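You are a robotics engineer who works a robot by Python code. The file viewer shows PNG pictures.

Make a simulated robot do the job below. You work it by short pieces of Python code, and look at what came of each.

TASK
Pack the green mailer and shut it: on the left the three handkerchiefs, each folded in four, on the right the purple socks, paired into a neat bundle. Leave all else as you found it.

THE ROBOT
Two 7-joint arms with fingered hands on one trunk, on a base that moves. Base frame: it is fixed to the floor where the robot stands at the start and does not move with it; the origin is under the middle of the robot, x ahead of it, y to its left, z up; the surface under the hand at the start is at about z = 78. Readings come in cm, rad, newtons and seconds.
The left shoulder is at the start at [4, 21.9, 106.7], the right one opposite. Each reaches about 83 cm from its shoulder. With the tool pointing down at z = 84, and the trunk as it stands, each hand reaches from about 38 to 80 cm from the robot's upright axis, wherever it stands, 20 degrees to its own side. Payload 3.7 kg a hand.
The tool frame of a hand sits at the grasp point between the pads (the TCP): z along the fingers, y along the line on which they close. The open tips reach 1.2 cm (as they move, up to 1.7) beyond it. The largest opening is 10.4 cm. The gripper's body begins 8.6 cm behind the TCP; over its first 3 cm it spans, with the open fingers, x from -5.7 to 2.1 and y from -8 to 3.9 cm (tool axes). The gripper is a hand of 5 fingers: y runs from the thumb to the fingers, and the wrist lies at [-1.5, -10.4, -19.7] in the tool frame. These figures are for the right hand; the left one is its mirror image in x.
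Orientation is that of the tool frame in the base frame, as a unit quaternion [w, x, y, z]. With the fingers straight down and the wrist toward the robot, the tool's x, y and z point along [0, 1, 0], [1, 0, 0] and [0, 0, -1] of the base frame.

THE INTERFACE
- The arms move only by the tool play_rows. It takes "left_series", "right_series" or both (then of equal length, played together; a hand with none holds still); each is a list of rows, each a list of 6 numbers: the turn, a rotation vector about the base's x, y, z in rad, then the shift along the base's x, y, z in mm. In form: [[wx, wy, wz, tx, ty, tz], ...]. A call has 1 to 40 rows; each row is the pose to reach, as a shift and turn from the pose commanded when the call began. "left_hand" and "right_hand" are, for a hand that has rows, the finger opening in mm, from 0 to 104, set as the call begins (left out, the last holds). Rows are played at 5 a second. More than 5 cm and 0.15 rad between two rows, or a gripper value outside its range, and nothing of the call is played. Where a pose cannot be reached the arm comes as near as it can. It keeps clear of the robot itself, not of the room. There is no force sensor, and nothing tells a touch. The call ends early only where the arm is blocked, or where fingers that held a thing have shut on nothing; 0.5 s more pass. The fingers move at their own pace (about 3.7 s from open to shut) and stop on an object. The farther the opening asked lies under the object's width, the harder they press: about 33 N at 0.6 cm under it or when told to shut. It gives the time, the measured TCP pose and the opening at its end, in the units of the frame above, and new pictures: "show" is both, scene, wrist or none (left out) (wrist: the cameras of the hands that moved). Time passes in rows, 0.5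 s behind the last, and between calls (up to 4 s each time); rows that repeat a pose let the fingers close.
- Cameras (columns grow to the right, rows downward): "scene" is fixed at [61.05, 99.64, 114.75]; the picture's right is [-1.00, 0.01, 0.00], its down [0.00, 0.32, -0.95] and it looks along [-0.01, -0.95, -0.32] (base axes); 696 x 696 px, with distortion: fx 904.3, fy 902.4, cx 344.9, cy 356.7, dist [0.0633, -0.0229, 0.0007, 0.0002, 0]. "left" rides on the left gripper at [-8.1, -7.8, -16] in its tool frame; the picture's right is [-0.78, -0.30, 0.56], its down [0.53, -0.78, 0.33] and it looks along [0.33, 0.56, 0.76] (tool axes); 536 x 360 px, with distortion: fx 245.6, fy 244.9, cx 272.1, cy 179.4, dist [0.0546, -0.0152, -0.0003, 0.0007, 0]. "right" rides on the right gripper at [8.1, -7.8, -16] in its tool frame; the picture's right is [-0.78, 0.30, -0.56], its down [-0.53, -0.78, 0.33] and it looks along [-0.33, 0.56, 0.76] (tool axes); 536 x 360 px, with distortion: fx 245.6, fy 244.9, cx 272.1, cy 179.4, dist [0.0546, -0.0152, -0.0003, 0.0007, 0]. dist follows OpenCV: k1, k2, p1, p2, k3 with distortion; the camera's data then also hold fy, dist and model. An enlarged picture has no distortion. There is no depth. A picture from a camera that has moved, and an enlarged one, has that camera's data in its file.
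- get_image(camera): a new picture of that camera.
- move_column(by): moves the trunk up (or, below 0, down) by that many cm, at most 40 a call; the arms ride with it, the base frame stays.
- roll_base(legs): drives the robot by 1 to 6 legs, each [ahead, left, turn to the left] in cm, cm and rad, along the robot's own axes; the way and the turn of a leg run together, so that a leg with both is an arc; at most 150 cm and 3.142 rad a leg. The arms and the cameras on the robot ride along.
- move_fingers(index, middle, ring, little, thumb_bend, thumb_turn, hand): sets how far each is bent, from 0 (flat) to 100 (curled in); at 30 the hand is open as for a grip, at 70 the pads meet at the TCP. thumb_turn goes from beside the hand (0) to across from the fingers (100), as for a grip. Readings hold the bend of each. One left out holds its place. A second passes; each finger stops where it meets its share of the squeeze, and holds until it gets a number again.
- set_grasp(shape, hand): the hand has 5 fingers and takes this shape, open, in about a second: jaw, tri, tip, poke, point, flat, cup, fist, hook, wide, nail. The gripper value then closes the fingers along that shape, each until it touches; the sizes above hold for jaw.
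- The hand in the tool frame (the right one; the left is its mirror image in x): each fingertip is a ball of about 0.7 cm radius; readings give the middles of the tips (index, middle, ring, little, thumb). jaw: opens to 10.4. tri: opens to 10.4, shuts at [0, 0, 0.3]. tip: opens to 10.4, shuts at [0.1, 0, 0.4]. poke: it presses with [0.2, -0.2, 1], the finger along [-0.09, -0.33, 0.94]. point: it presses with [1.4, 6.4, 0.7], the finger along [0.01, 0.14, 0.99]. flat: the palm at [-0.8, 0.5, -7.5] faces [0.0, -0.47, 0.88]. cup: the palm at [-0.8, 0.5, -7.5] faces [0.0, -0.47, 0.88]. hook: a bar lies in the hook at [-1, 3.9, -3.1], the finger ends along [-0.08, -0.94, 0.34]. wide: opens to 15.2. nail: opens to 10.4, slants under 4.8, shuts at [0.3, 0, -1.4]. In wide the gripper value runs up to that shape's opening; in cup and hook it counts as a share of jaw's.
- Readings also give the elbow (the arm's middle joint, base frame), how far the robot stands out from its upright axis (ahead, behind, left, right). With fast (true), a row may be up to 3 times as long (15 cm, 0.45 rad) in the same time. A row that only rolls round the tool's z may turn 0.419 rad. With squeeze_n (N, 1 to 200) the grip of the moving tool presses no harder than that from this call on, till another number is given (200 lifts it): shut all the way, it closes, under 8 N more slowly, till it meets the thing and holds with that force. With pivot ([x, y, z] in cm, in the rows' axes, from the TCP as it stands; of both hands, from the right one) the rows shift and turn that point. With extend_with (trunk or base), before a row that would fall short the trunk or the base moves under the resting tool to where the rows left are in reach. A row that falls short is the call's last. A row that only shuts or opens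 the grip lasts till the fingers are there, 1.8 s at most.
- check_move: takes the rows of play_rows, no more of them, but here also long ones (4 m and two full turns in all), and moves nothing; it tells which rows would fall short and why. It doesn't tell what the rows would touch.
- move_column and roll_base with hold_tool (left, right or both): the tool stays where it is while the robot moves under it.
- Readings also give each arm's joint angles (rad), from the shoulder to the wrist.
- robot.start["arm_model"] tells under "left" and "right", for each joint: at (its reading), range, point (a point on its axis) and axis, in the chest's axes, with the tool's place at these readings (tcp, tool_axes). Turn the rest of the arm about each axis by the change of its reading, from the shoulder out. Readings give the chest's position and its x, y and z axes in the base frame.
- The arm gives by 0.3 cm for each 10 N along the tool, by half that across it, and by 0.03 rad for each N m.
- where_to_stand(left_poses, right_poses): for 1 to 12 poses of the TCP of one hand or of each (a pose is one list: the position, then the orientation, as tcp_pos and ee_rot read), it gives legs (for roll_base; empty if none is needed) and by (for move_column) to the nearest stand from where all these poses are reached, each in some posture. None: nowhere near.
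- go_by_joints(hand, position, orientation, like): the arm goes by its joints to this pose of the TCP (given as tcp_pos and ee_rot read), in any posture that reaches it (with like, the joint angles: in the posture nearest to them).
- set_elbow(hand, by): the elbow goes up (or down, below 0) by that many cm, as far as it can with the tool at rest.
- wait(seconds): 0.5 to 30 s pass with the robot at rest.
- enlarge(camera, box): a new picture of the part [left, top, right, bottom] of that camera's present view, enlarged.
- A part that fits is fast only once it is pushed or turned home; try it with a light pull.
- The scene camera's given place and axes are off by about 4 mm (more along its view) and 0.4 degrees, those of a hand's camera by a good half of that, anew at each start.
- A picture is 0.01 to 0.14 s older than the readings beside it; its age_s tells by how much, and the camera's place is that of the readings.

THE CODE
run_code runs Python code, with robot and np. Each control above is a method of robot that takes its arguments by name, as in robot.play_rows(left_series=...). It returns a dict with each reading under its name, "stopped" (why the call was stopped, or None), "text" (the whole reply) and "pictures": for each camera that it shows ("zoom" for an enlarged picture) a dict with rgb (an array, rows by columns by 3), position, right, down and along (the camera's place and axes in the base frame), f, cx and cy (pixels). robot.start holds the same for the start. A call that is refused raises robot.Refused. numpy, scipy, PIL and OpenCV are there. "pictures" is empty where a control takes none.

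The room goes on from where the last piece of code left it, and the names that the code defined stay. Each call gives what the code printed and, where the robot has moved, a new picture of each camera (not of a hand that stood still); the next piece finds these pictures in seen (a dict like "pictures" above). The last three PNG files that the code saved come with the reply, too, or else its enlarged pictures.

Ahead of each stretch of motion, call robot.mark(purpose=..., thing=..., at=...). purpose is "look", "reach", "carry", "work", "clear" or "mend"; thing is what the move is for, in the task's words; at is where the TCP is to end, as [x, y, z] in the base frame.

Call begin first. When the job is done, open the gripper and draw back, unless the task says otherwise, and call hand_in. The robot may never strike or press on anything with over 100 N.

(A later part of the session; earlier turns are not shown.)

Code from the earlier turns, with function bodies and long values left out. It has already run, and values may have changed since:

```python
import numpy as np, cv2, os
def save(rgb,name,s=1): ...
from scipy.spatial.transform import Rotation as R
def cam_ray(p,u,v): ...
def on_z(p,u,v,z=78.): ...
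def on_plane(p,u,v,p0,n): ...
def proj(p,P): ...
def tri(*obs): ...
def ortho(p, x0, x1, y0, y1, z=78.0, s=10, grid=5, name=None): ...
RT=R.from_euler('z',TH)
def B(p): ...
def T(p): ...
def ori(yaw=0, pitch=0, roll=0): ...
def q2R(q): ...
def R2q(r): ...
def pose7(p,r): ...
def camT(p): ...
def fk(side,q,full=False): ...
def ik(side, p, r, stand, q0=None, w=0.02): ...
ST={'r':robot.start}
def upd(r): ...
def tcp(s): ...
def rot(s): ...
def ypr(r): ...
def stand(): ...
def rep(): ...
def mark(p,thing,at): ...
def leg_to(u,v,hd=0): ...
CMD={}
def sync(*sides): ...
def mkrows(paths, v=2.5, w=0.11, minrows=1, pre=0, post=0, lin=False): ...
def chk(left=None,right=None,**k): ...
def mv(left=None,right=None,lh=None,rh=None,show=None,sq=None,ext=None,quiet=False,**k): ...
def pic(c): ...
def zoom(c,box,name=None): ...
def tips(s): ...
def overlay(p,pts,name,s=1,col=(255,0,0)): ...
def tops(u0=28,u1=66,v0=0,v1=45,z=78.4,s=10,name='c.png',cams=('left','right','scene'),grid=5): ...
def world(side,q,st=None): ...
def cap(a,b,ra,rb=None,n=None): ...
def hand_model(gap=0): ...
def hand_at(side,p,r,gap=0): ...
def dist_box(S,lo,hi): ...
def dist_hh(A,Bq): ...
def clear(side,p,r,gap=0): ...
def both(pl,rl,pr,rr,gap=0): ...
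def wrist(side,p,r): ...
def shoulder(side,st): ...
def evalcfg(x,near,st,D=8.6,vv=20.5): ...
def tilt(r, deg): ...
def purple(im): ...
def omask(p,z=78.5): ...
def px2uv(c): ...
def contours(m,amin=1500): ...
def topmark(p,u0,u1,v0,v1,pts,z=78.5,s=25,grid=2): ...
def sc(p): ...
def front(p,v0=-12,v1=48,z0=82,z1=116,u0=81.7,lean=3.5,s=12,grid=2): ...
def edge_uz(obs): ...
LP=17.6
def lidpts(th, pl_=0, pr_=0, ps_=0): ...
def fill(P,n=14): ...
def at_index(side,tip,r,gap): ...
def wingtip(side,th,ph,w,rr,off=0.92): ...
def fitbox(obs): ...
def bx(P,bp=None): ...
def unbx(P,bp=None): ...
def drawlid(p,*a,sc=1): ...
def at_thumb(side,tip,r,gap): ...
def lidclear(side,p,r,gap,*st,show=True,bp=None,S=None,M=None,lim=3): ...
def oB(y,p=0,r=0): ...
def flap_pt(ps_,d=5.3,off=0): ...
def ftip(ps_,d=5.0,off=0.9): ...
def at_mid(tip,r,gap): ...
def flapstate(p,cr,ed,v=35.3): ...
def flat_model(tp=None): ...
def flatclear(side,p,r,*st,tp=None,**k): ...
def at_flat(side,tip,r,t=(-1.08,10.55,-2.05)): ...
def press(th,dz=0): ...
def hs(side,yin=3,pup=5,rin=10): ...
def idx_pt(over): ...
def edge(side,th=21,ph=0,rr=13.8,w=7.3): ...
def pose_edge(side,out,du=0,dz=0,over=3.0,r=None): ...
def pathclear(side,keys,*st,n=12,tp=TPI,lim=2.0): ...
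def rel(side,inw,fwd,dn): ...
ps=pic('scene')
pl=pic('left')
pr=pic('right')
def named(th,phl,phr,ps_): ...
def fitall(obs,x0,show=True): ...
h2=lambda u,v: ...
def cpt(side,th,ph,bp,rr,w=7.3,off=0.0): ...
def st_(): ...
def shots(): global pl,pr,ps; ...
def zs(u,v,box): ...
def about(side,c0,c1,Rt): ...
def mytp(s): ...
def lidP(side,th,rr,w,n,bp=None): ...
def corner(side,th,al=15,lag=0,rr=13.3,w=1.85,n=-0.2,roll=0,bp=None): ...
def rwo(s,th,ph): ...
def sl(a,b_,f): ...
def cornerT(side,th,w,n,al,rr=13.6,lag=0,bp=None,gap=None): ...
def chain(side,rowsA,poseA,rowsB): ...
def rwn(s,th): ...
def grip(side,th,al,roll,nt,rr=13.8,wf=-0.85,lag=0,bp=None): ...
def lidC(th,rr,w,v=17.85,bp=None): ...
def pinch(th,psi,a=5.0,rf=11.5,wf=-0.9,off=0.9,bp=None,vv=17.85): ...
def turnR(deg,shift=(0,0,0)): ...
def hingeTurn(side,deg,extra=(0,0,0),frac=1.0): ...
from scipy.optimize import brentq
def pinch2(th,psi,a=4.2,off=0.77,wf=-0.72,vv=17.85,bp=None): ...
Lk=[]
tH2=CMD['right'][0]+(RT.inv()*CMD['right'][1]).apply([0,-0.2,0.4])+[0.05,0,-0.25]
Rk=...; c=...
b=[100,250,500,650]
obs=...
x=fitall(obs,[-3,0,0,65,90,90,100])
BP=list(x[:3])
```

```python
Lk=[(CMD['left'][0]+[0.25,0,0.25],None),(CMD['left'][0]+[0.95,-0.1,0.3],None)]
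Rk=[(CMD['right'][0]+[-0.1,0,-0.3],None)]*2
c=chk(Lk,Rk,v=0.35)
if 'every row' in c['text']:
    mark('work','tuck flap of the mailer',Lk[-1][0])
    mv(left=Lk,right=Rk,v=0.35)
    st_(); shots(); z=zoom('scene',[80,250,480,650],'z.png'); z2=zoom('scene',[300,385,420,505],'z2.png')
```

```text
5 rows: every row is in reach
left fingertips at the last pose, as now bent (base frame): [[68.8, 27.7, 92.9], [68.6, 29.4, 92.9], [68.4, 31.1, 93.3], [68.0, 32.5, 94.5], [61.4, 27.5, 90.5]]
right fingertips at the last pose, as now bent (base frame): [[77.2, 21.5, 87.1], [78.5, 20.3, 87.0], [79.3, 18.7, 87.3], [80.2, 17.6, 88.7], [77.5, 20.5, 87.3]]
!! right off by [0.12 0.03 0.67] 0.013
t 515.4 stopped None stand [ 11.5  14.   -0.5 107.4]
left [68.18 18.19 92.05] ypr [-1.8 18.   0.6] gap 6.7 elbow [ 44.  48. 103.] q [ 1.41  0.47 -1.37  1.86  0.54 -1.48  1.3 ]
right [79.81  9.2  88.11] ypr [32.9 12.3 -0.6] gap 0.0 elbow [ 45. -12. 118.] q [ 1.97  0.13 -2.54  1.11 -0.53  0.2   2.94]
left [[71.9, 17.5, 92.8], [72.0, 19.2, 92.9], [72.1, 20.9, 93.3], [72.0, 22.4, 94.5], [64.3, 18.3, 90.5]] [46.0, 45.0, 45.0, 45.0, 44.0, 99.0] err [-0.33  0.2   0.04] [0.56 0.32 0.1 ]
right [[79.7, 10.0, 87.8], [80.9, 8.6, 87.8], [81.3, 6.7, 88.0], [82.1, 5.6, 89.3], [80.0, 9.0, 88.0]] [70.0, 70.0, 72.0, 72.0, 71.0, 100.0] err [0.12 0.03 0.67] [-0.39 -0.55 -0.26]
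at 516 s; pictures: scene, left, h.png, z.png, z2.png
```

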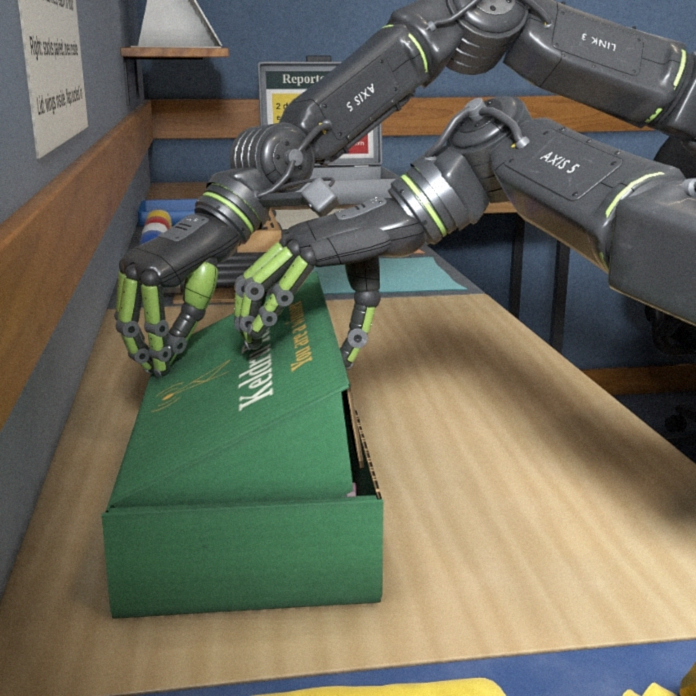

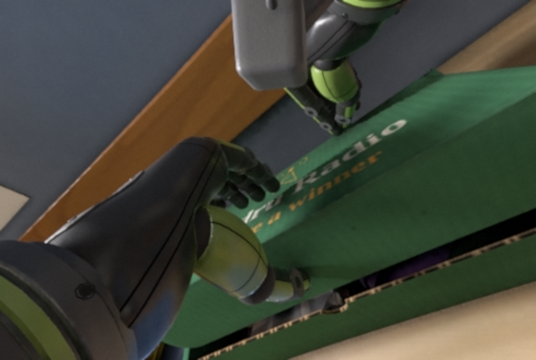

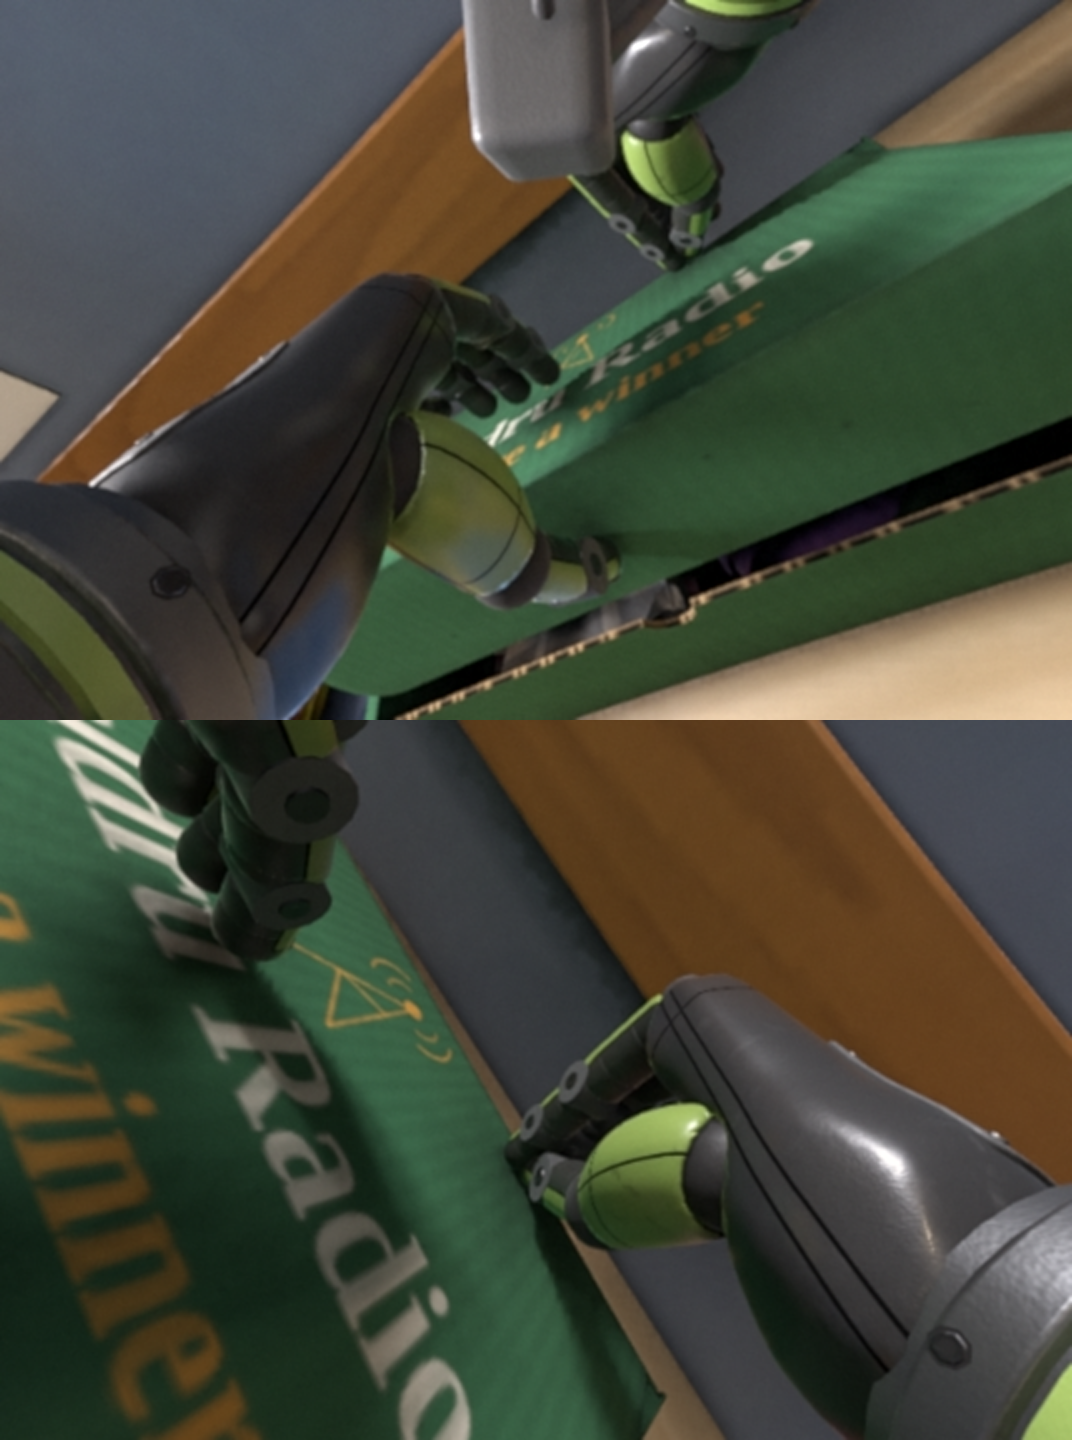

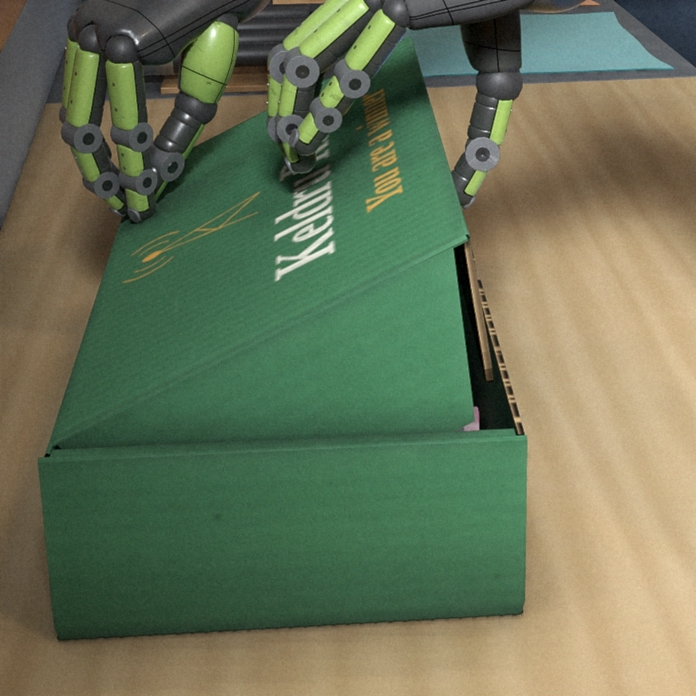

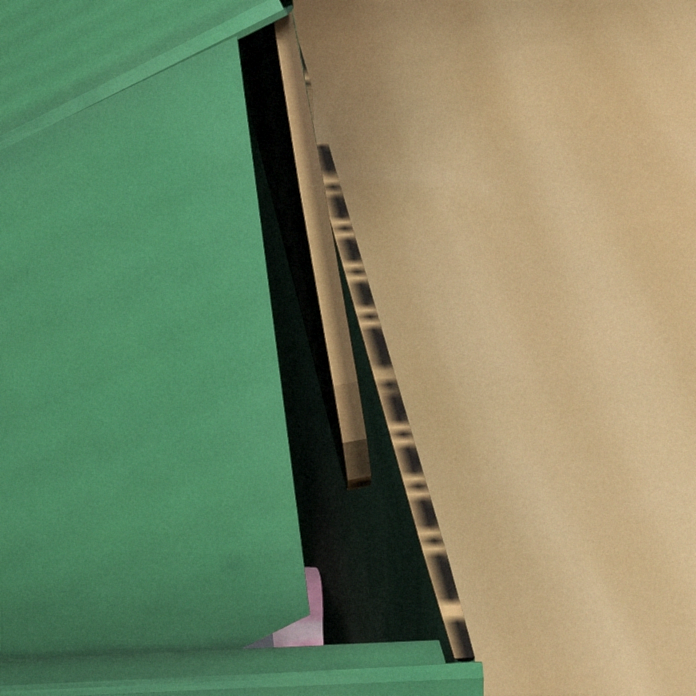

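```python
b=[80,250,480,650]
obs=[(ps,'BLb',zs(57,640,b)),(ps,'FLb',zs(523,613,b)),(ps,'BLt',zs(38,458,b)),(ps,'FLt',zs(527,436,b)),(ps,'cL',zs(467,238,b)),(ps,'fL',zs(488,378,b)),
 (pl,'BRt',h2(868,138)),(pr,'BRt',h2(663,672))]
x=fitall(obs,[-3,0,0,65,90,90,100]); BP=list(x[:3]); rwn('left',x[3])
th_,ps_=x[3],x[6]; Tt=tips('left')[4]; O=lidC(th_,LP,0,vv if False else 17.85); er=lidC(th_,1,0)-lidC(th_,0,0); en=lidC(th_,0,1)-lidC(th_,0,0); s_=np.radians(ps_)
a_=(Tt-O)@(er*np.cos(s_)+en*np.sin(s_)); off_=(Tt-O)@(er*np.sin(s_)-en*np.cos(s_)); vv_=unbx(Tt)[1]; print(a_,off_,vv_)
err=tcp('left')-CMD['left'][0]
Lk=[]
for th,psi in((67.5,ps_-0.5),(70.5,ps_-1.5)):
    p,r_,pit,rf=pinch2(th,psi,a=a_,off=off_,vv=vv_); print(p.round(2),round(pit,1),round(rf,1)); Lk.append((p-err*[1,0.5,0]+[0,0,-0.15],r_))
F=np.array(ST['r']['left_fingertips'])
def pressL(th,rf,pit,over=0.2):
    r_=ori(-2,pit,0); return lidC(th,rf,-0.78+over,vv_-0.8)-(RT.inv()*r_).apply(F[0]),r_
Lk+=[pressL(72.5,rf+1.2,pit+1,0.25),pressL(76,rf+2.6,pit+1,0.3)]
for (p,r_),th,psi in zip(Lk,(67.5,70.5,72.5,76),(104,103,100,99)):
    lidclear('left',p,r_,6.6,th,90,90,psi,lim=2.5); print('  thumb',unbx(p+(RT.inv()*r_).apply(F[4])).round(1))
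c=chk(Lk,None,v=0.5,w=0.05)
```

```text
BP [-3.47 -0.28 -0.39] theta 64.1 phiL 90.0 phiR 90.0 psi 106.7
[('BLb', 0.42), ('FLb', 0.33), ('BLt', 0.35), ('FLt', 0.45), ('cL', 0.25), ('fL', 0.27), ('BRt', 0.62), ('BRt', 0.91)]
left r,w,n [[11.4, -1.7, -16.6], [11.4, -1.8, -14.9], [11.6, -2.2, -13.2], [12.3, -3.2, -11.7], [17.2, 3.7, -16.3]]
3.655849709205807 0.6618915531061139 18.16827637530668
[68.07 18.21 90.63] 12.1 10.6
[67.8  18.23 89.95] 15.1 10.7
left [68.4 18.1 90.5] {'panel': (-0.2, [-1, 4, 0]), 'flap': (-0.8, [0, -4, 0]), 'front': (2.3, [0, -4, 0])}
  thumb [64.7 18.1 89.3]
left [68.1 18.1 89.8] {'panel': (-0.2, [-1, 4, 0]), 'flap': (-0.7, [0, -4, 0]), 'front': (1.4, [0, -4, 0])}
  thumb [64.5 18.1 88.4]
left [66.4 17.8 89.7] {'panel': (-0.3, [-1, 4, 0]), 'flap': (0.6, [0, -4, 0]), 'front': (1.2, [0, -4, 0])}
  thumb [62.8 17.7 88.3]
left [64.8 17.9 89.3] {'panel': (-0.4, [-1, 4, 0]), 'flap': (2.1, [0, -4, 0]), 'front': (1.9, [0, -4, 0])}
  thumb [61.2 17.7 87.9]
13 rows: every row is in reach
left fingertips at the last pose, as now bent (base frame): [[65.2, 27.1, 90.0], [65.0, 28.8, 90.1], [64.8, 30.4, 90.5], [64.5, 31.9, 91.7], [57.5, 26.8, 87.9]]
at 516 s; pictures: scene
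```

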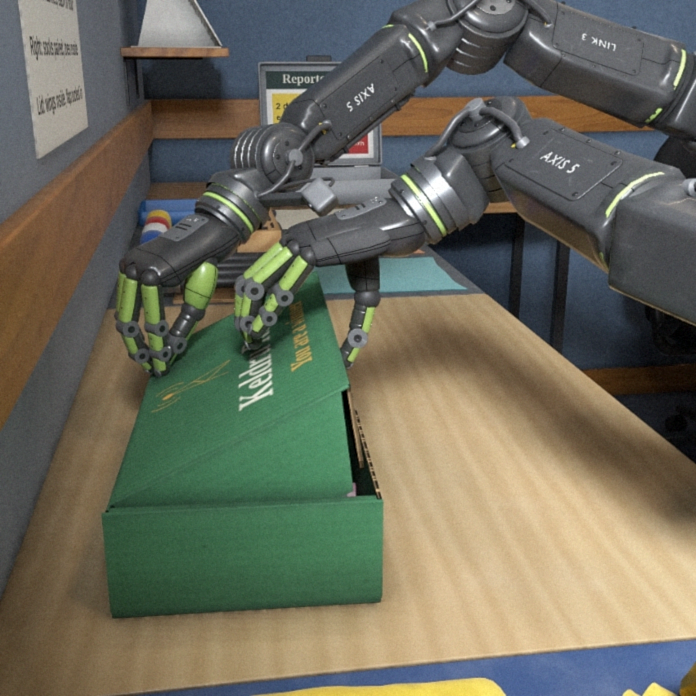

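```python
pR0=CMD['right'][0].copy()
Rk=[(pR0+[0,0,-0.05],None),(pR0+[0,0,-0.12],None),(pR0+[0,0,-0.12],None),(pR0+[0,0,-0.12],None)]
c=chk(Lk,Rk,v=0.55,w=0.05)
if 'every row' in c['text']:
    mark('work','tuck flap and lid of the mailer',Lk[-1][0])
    mv(left=Lk,right=Rk,v=0.55,w=0.05)
    st_(); shots(); z=zoom('scene',[80,250,480,650],'z.png'); z2=zoom('scene',[300,385,420,505],'z2.png')
```

```text
12 rows: every row is in reach
left fingertips at the last pose, as now bent (base frame): [[65.2, 27.1, 90.0], [65.0, 28.8, 90.1], [64.8, 30.4, 90.5], [64.5, 31.9, 91.7], [57.5, 26.8, 87.9]]
right fingertips at the last pose, as now bent (base frame): [[77.2, 21.6, 87.0], [78.6, 20.4, 86.9], [79.2, 18.7, 87.2], [80.2, 17.6, 88.5], [77.6, 20.6, 87.2]]
!! left off by [0.87 0.03 0.5 ] 0.01
!! right off by [0.2  0.03 0.58] 0.007
STOPPED stopped in row 11 (left hand): the held thing left the tool; the commanded pose is now the measured one
t: 518.4
left_tcp_pos: [62.34, 27.45, 89.82]
left_ee_rot: [0.091, 0.658, 0.739, 0.109]
left_finger_gap: 6.36
left_shape: jaw
left_bend: [45.0, 47.0, 45.0, 45.0, 45.0, 99.0]
left_fingertips: [[-0.61, 4.05, 0.35], [1.15, 3.6, 0.34], [2.78, 4.0, -0.02], [4.32, 4.27, -1.18], [0.03, -3.99, 0.23]]
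left_joint angles: [1.365, 0.483, -1.381, 1.939, 0.517, -1.536, 1.342]
left_elbow: [36.39, 54.2, 101.8]
right_tcp_pos: [77.65, 20.91, 87.9]
right_ee_rot: [0.046, 0.409, 0.906, 0.097]
right_finger_gap: 0.0
right_shape: jaw
right_bend: [72.0, 70.0, 71.0, 71.0, 73.0, 100.0]
right_fingertips: [[0.89, -0.1, 0.3
t 518.4 stopped stopped in row 11 (left hand): the held thing left the tool; the commanded pose is now the measured one stand [ 11.5  14.   -0.5 107.3]
left [65.71 17.93 89.82] ypr [-1.9 16.3  0.5] gap 6.36 elbow [ 44.  48. 102.] q [ 1.36  0.48 -1.38  1.94  0.52 -1.54  1.34]
right [79.89  9.2  87.9 ] ypr [32.9 12.3 -0.2] gap 0.0 elbow [ 45. -12. 118.] q [ 1.97  0.14 -2.54  1.12 -0.53  0.2   2.94]
left [[69.7, 17.2, 90.6], [69.3, 19.0, 90.5], [69.6, 20.6, 91.0], [69.6, 22.1, 92.2], [62.0, 18.1, 88.5]] [45.0, 47.0, 45.0, 45.0, 45.0, 99.0] err [0.87 0.03 0.5 ] [ 0.51 -0.23  0.21]
right [[79.4, 9.9, 87.5], [81.0, 8.6, 87.5], [81.7, 7.0, 87.9], [82.5, 5.8, 89.2], [80.3, 9.2, 88.0]] [72.0, 70.0, 71.0, 71.0, 73.0, 100.0] err [0.2  0.03 0.58] [-0.02 -0.4  -0.12]
at 519 s; pictures: scene, left, h.png, z.png, z2.png
```

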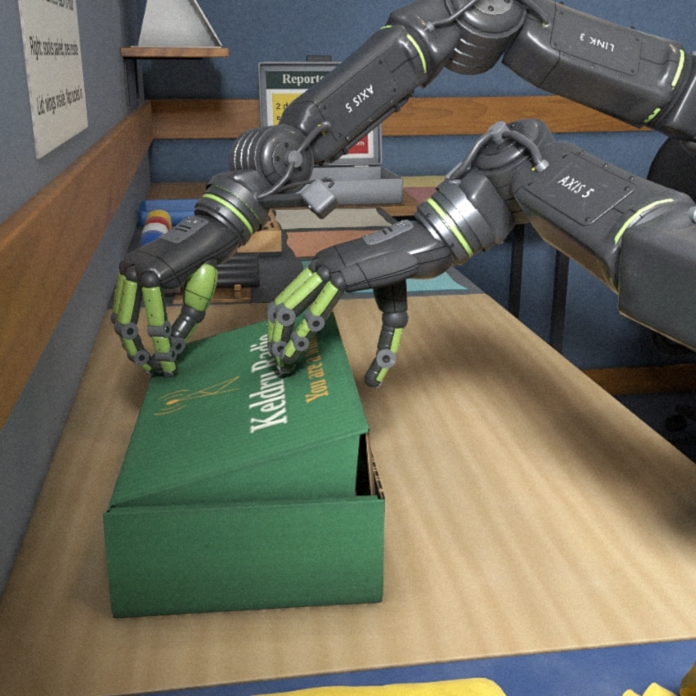

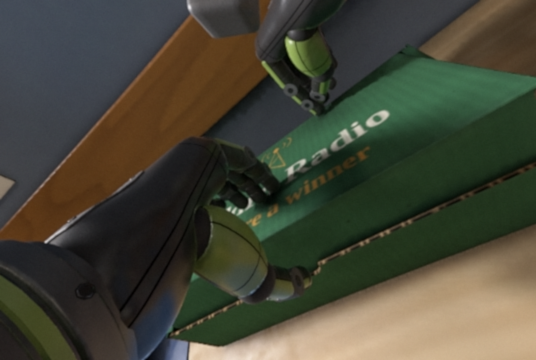

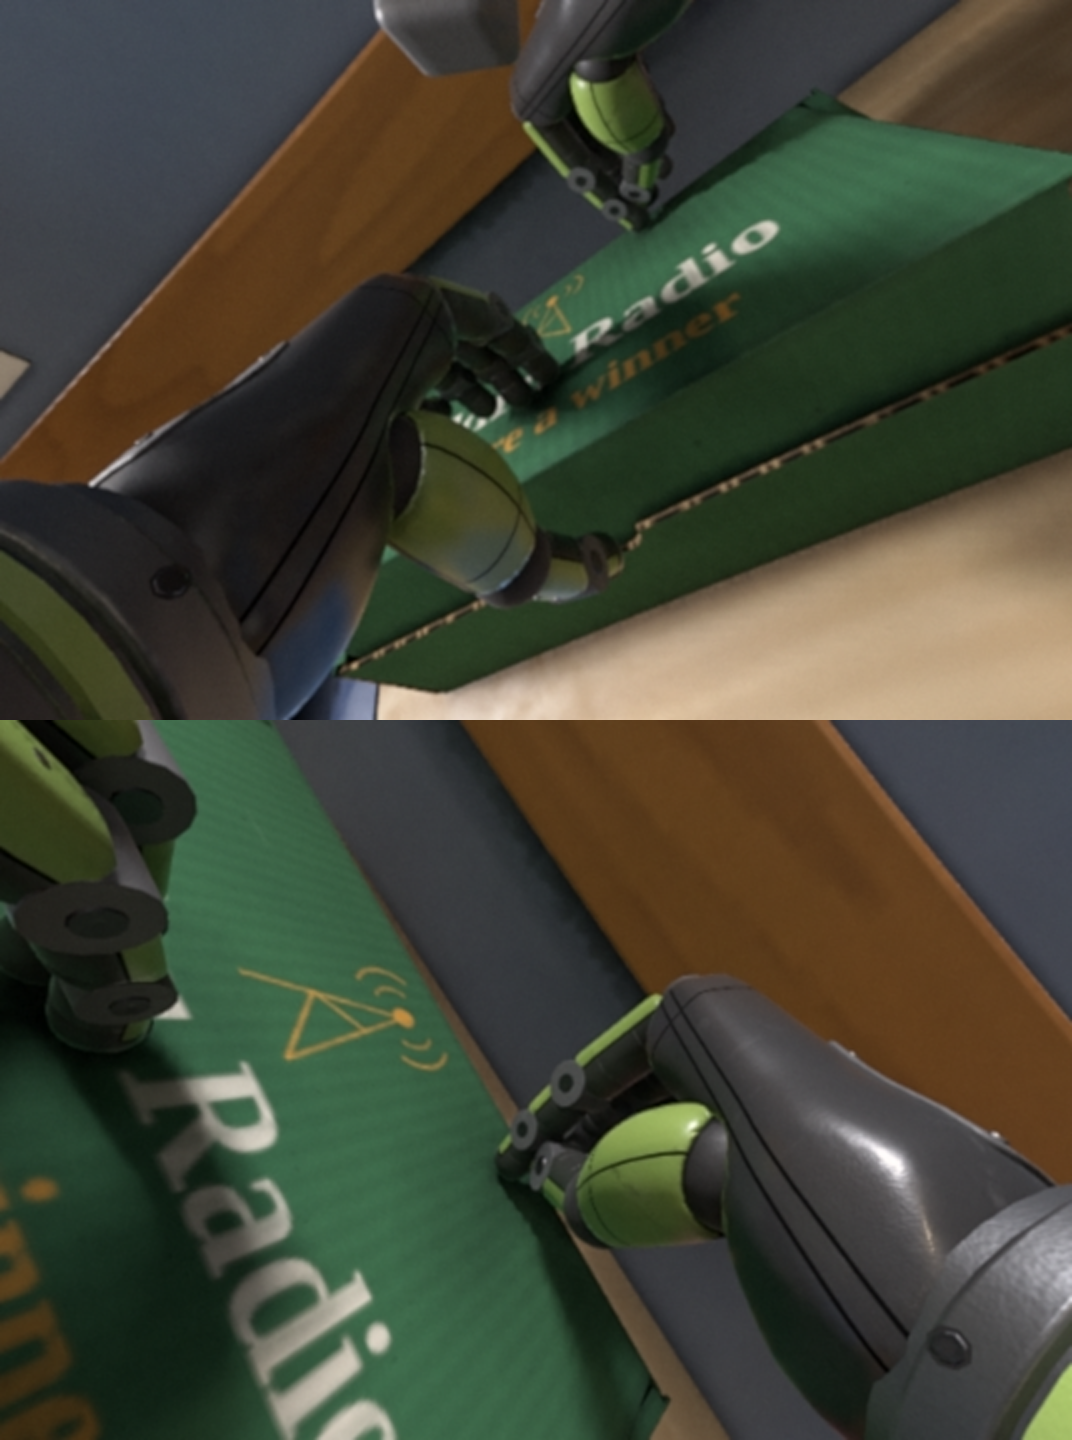

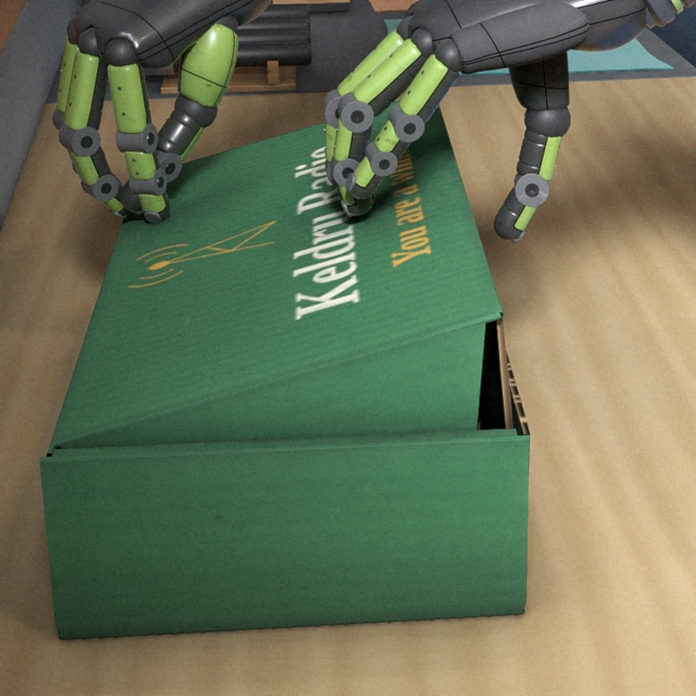

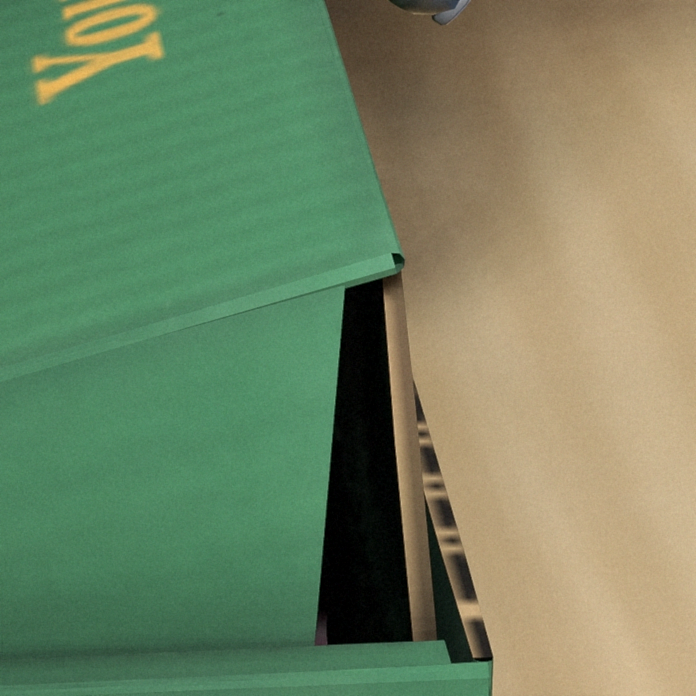

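```python
sync()
b=[80,250,480,650]
obs=[(ps,'BLb',zs(58,639,b)),(ps,'FLb',zs(525,613,b)),(ps,'BLt',zs(40,458,b)),(ps,'FLt',zs(530,435,b)),(ps,'cL',zs(500,316,b)),(pl,'BRt',h2(815,90)),(pr,'BRt',h2(668,678))]
x=fitall(obs,[-3,0,0,74,90,90,100]); BP=list(x[:3]); rwn('left',x[3])
F=np.array(ST['r']['left_fingertips'])
Lk=[pressL(80,12.4,13,0.35),pressL(86,12.7,10,0.5),pressL(90,12.9,8,0.7)]
for (p,r_),th in zip(Lk,(80,86,90)):
    lidclear('left',p,r_,6.5,th,90,90,180-th-3,lim=2.5); print('  thumb',unbx(p+(RT.inv()*r_).apply(F[4])).round(1))
p0=CMD['right'][0]
Rk=[(p0+[-1.5,-1.0,3.2],ori(36,13,1)),(p0+[-6,-5,8],ori(42,16,6)),(p0+[-11,-10,11],ori(46,20,12))]
c=chk(Lk,Rk,v=2.0,w=0.1)
out,_=mkrows({'left':Lk,'right':Rk},v=2.0,w=0.1)
for i,row in enumerate(np.array(out['right_series'])):
    p=p0+T(row[3:]/10); r_=R.from_rotvec(row[:3])*CMD['right'][1]; g=min(10.4,(i+2)*0.56)
    o=lidclear('right',p,r_,g,74,90,90,100,show=False); ks=sorted(o,key=lambda k:o[k][0])[:2]; print(i,[(k,o[k][0]) for k in ks],(T(np.array(out['left_series'][i][3:])/10)).round(1))
```

```text
BP [-3.62 -0.4  -0.38] theta 76.0 phiL 90.0 phiR 90.0 psi 100.0
[('BLb', 0.38), ('FLb', 0.31), ('BLt', 0.37), ('FLt', 0.43), ('cL', 0.07), ('BRt', 0.58), ('BRt', 0.96)]
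left r,w,n [[12.3, -1.4, -17.0], [12.7, -1.2, -15.3], [12.6, -1.7, -13.7], [13.0, -2.8, -12.1], [19.3, 2.6, -16.6]]
left [65.1 17.9 88.3] {'panel': (-0.6, [1, 4, 0]), 'flap': (1.6, [0, -4, 0]), 'front': (1.2, [0, -4, 0])}
  thumb [61.6 17.8 87.2]
left [64.6 18.  87.1] {'panel': (-0.7, [1, 4, 0]), 'flap': (2.0, [0, -4, 0]), 'front': (1.6, [0, -4, 0])}
  thumb [61.  17.8 86.2]
left [64.3 18.  86.2] {'panel': (-0.8, [1, 4, 0]), 'flap': (2.3, [0, -4, 0]), 'front': (1.9, [0, -4, 0])}
  thumb [60.8 17.8 85.4]
11 rows: every row is in reach
left fingertips at the last pose, as now bent (base frame): [[64.9, 27.0, 86.2], [64.4, 28.6, 86.2], [64.4, 30.4, 86.6], [64.3, 31.9, 87.8], [56.9, 26.7, 85.2]]
right fingertips at the last pose, as now bent (base frame): [[67.2, 9.7, 98.7], [69.3, 9.4, 98.4], [70.6, 8.2, 98.2], [72.0, 7.2, 99.3], [68.4, 9.6, 99.0]]
0 [('panel', 0.4), ('rail', 2.8)] [-0.2  0.  -0.5]
1 [('panel', 1.6), ('rail', 3.4)] [-0.5  0.  -1.3]
2 [('panel', 2.6), ('rail', 4.2)] [-0.7  0.  -1.8]
3 [('panel', 3.4), ('rail', 5.0)] [-0.9  0.  -2.1]
4 [('panel', 4.1), ('wr', 5.3)] [-1.   0.  -2.3]
5 [('panel', 4.7), ('wr', 5.2)] [-1.1  0.  -2.6]
6 [('panel', 5.2), ('wr', 5.2)] [-1.2  0.  -2.9]
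7 [('panel', 5.6), ('wr', 5.6)] [-1.3  0.  -3.1]
8 [('panel', 6.1), ('wr', 6.1)] [-1.4  0.1 -3.3]
9 [('panel', 6.8), ('wr', 6.8)] [-1.4  0.1 -3.6]
10 [('panel', 7.3), ('wr', 7.3)] [-1.4  0.1 -3.7]
at 519 s; pictures: scene
```

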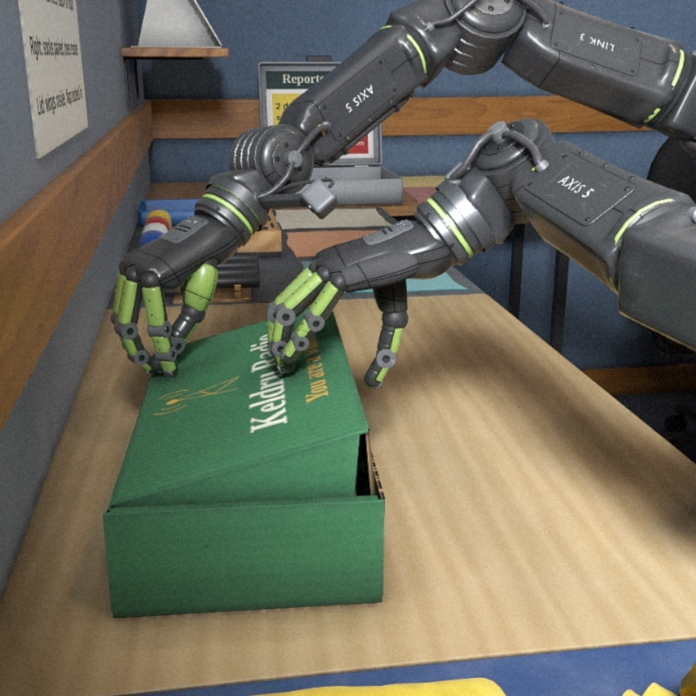

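```python
mark('work','lid of the mailer',Lk[-1][0])
mv(left=Lk,right=Rk,rh=104,v=2.0,w=0.1)
st_(); rwn('left',90); shots(); z=zoom('scene',[80,280,480,680],'z.png'); z2=zoom('scene',[300,420,420,540],'z2.png')
```

```text
t 521.4 stopped None stand [ 11.5  14.   -0.5 107.4]
left [64.31 17.84 86.54] ypr [-2.   8.8  0.3] gap 6.48 elbow [ 44.  48. 101.] q [ 1.32  0.48 -1.37  1.9   0.6  -1.53  1.31]
right [68.73 -0.8  98.78] ypr [45.8 19.9 12. ] gap 9.8 elbow [ 36. -30. 118.] q [ 2.07  0.8  -2.15  1.51 -0.48  0.55  2.48]
left [[68.3, 17.1, 86.8], [68.3, 18.8, 86.8], [68.4, 20.5, 87.2], [68.5, 22.0, 88.4], [60.4, 18.0, 85.7]] [45.0, 46.0, 45.0, 45.0, 45.0, 99.0] err [ 0.02 -0.15  0.38] [ 0.28 -0.8   0.03]
right [[72.2, 3.7, 100.6], [73.5, 2.6, 100.2], [74.7, 1.6, 100.2], [75.3, -0.5, 101.3], [64.9, -4.8, 96.7]] [30.0, 30.0, 30.0, 34.0, 34.0, 97.0] err [-0.16 -0.   -0.12] [-0.1   0.04 -0.2 ]
left r,w,n [[12.9, -0.5, -17.2], [13.1, -0.5, -15.6], [13.1, -0.9, -13.8], [13.0, -2.1, -12.3], [20.8, 0.6, -16.8]]
at 526 s; pictures: scene, right, left, h.png, z.png, z2.png
```

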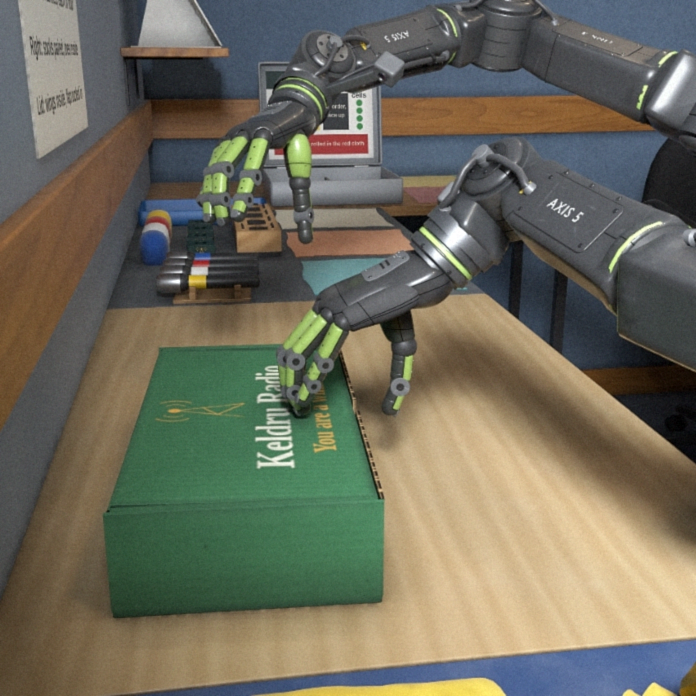

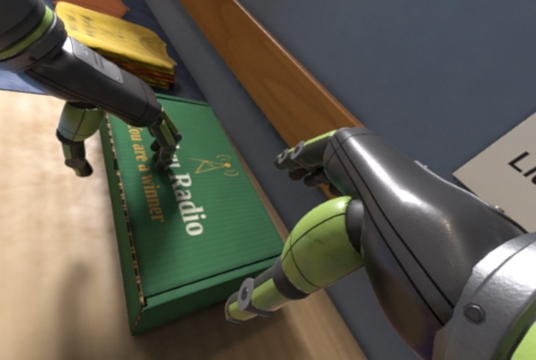

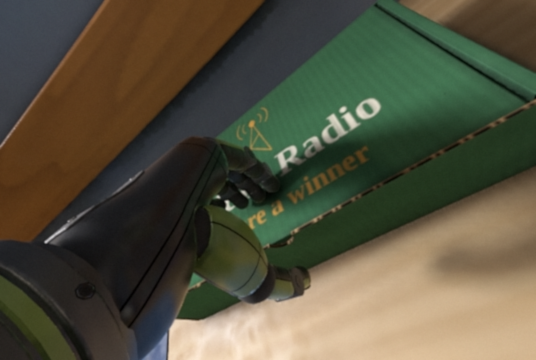

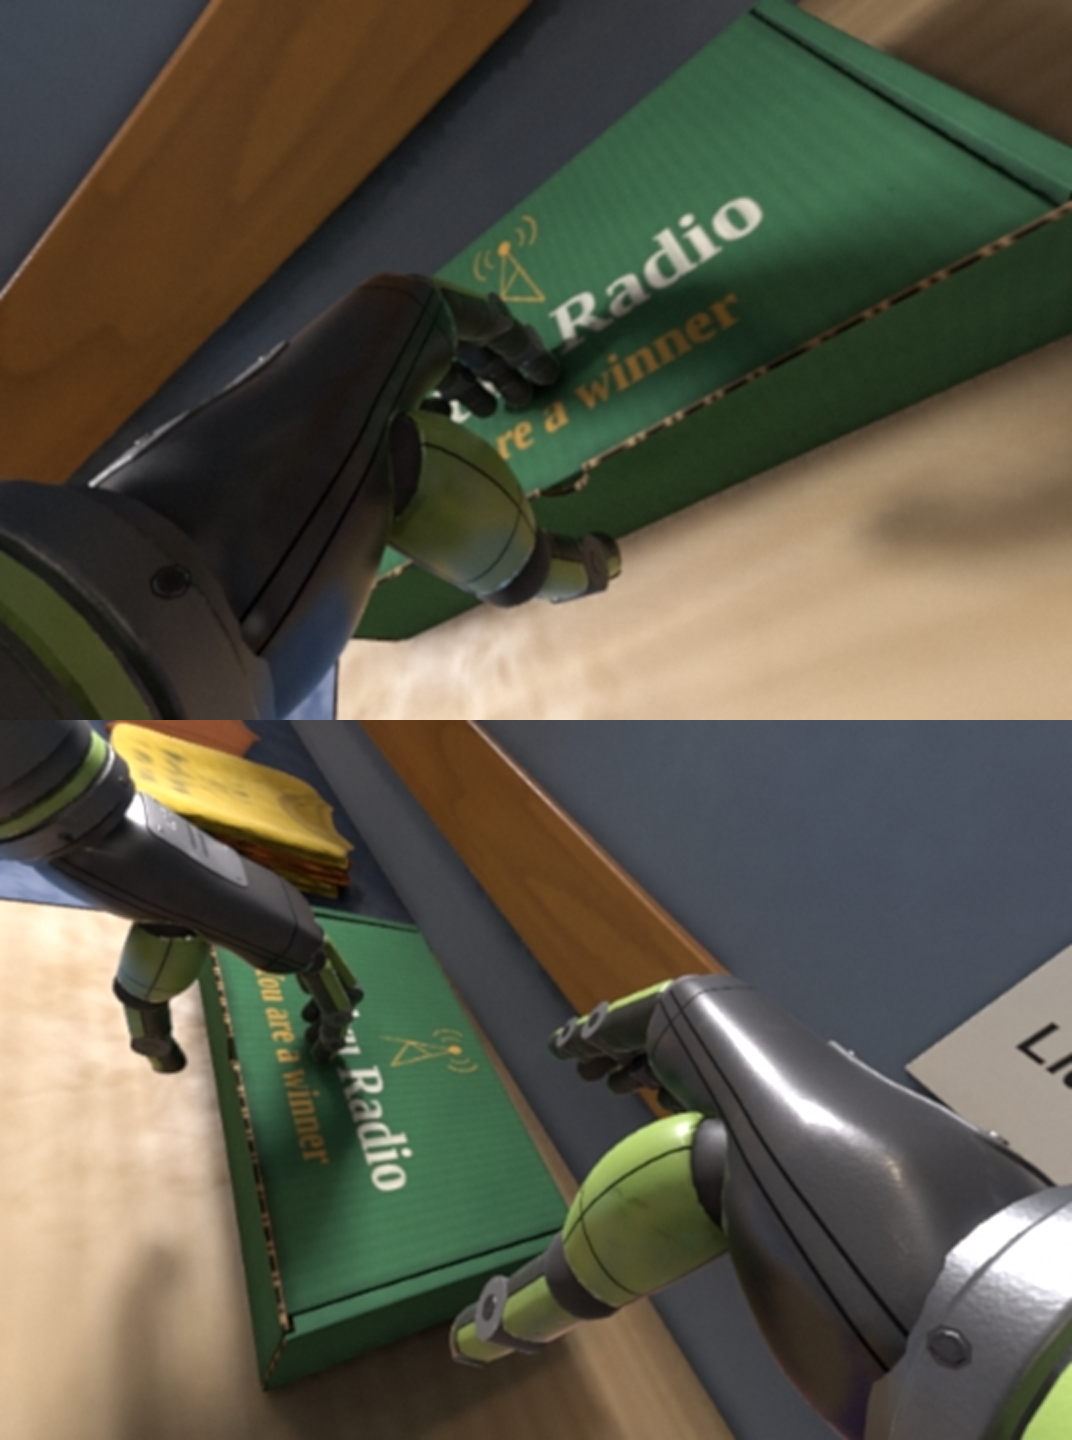

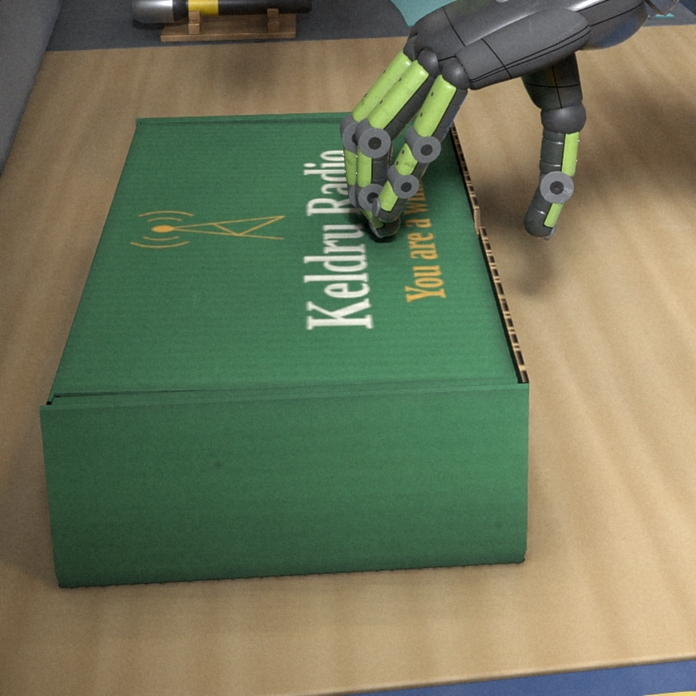

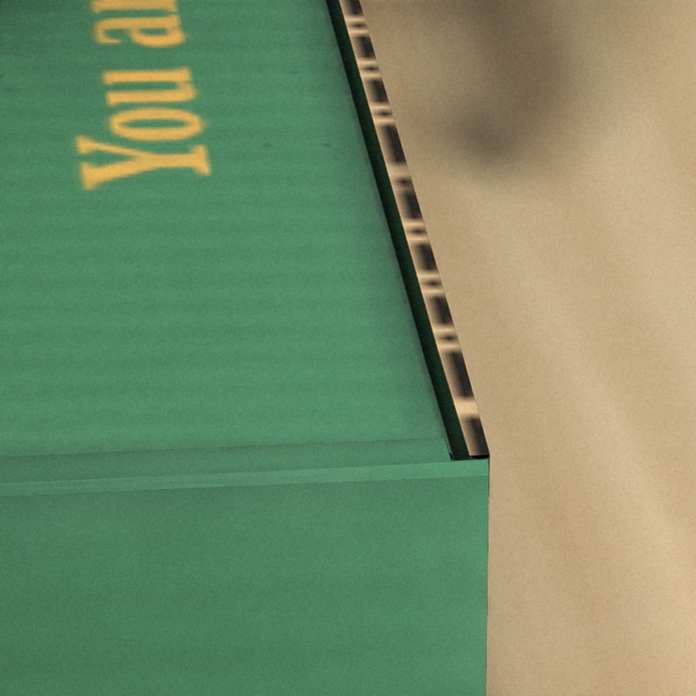

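```python
p0=CMD['left'][0]
Lk=[(p0+[-0.2,0.2,2.5],ori(-2,9,0)),(p0+[-3.5,4,9],ori(-5,13,0)),(p0+[-8,9,14],ori(-8,18,0))]
c=chk(Lk,None,v=2.5)
if 'every row' in c['text']:
    mark('clear','green mailer',Lk[-1][0])
    mv(left=Lk,lh=104,v=2.5)
    shots(); z=zoom('scene',[80,280,480,680],'z.png'); z2=zoom('scene',[300,420,420,540],'z2.png')
```

```text
9 rows: every row is in reach
left fingertips at the last pose, as now bent (base frame): [[55.5, 34.3, 100.9], [55.4, 36.0, 100.9], [55.4, 37.7, 101.3], [55.2, 39.2, 102.5], [47.9, 34.8, 98.6]]
t 530.5 stopped None stand [ 11.5  14.   -0.5 107.4]
left [ 56.2   26.88 100.11] ypr [-7.9 17.9  0.1] gap 9.64 elbow [ 38.  58. 106.] q [ 1.48  0.87 -1.11  2.37  0.88 -1.62  1.22]
right [68.75 -0.75 98.77] ypr [45.8 19.8 12. ] gap 9.8 elbow [ 36. -30. 118.] q [ 2.07  0.8  -2.15  1.51 -0.48  0.55  2.48]
at 535 s; pictures: scene, left, h.png, z.png, z2.png
```

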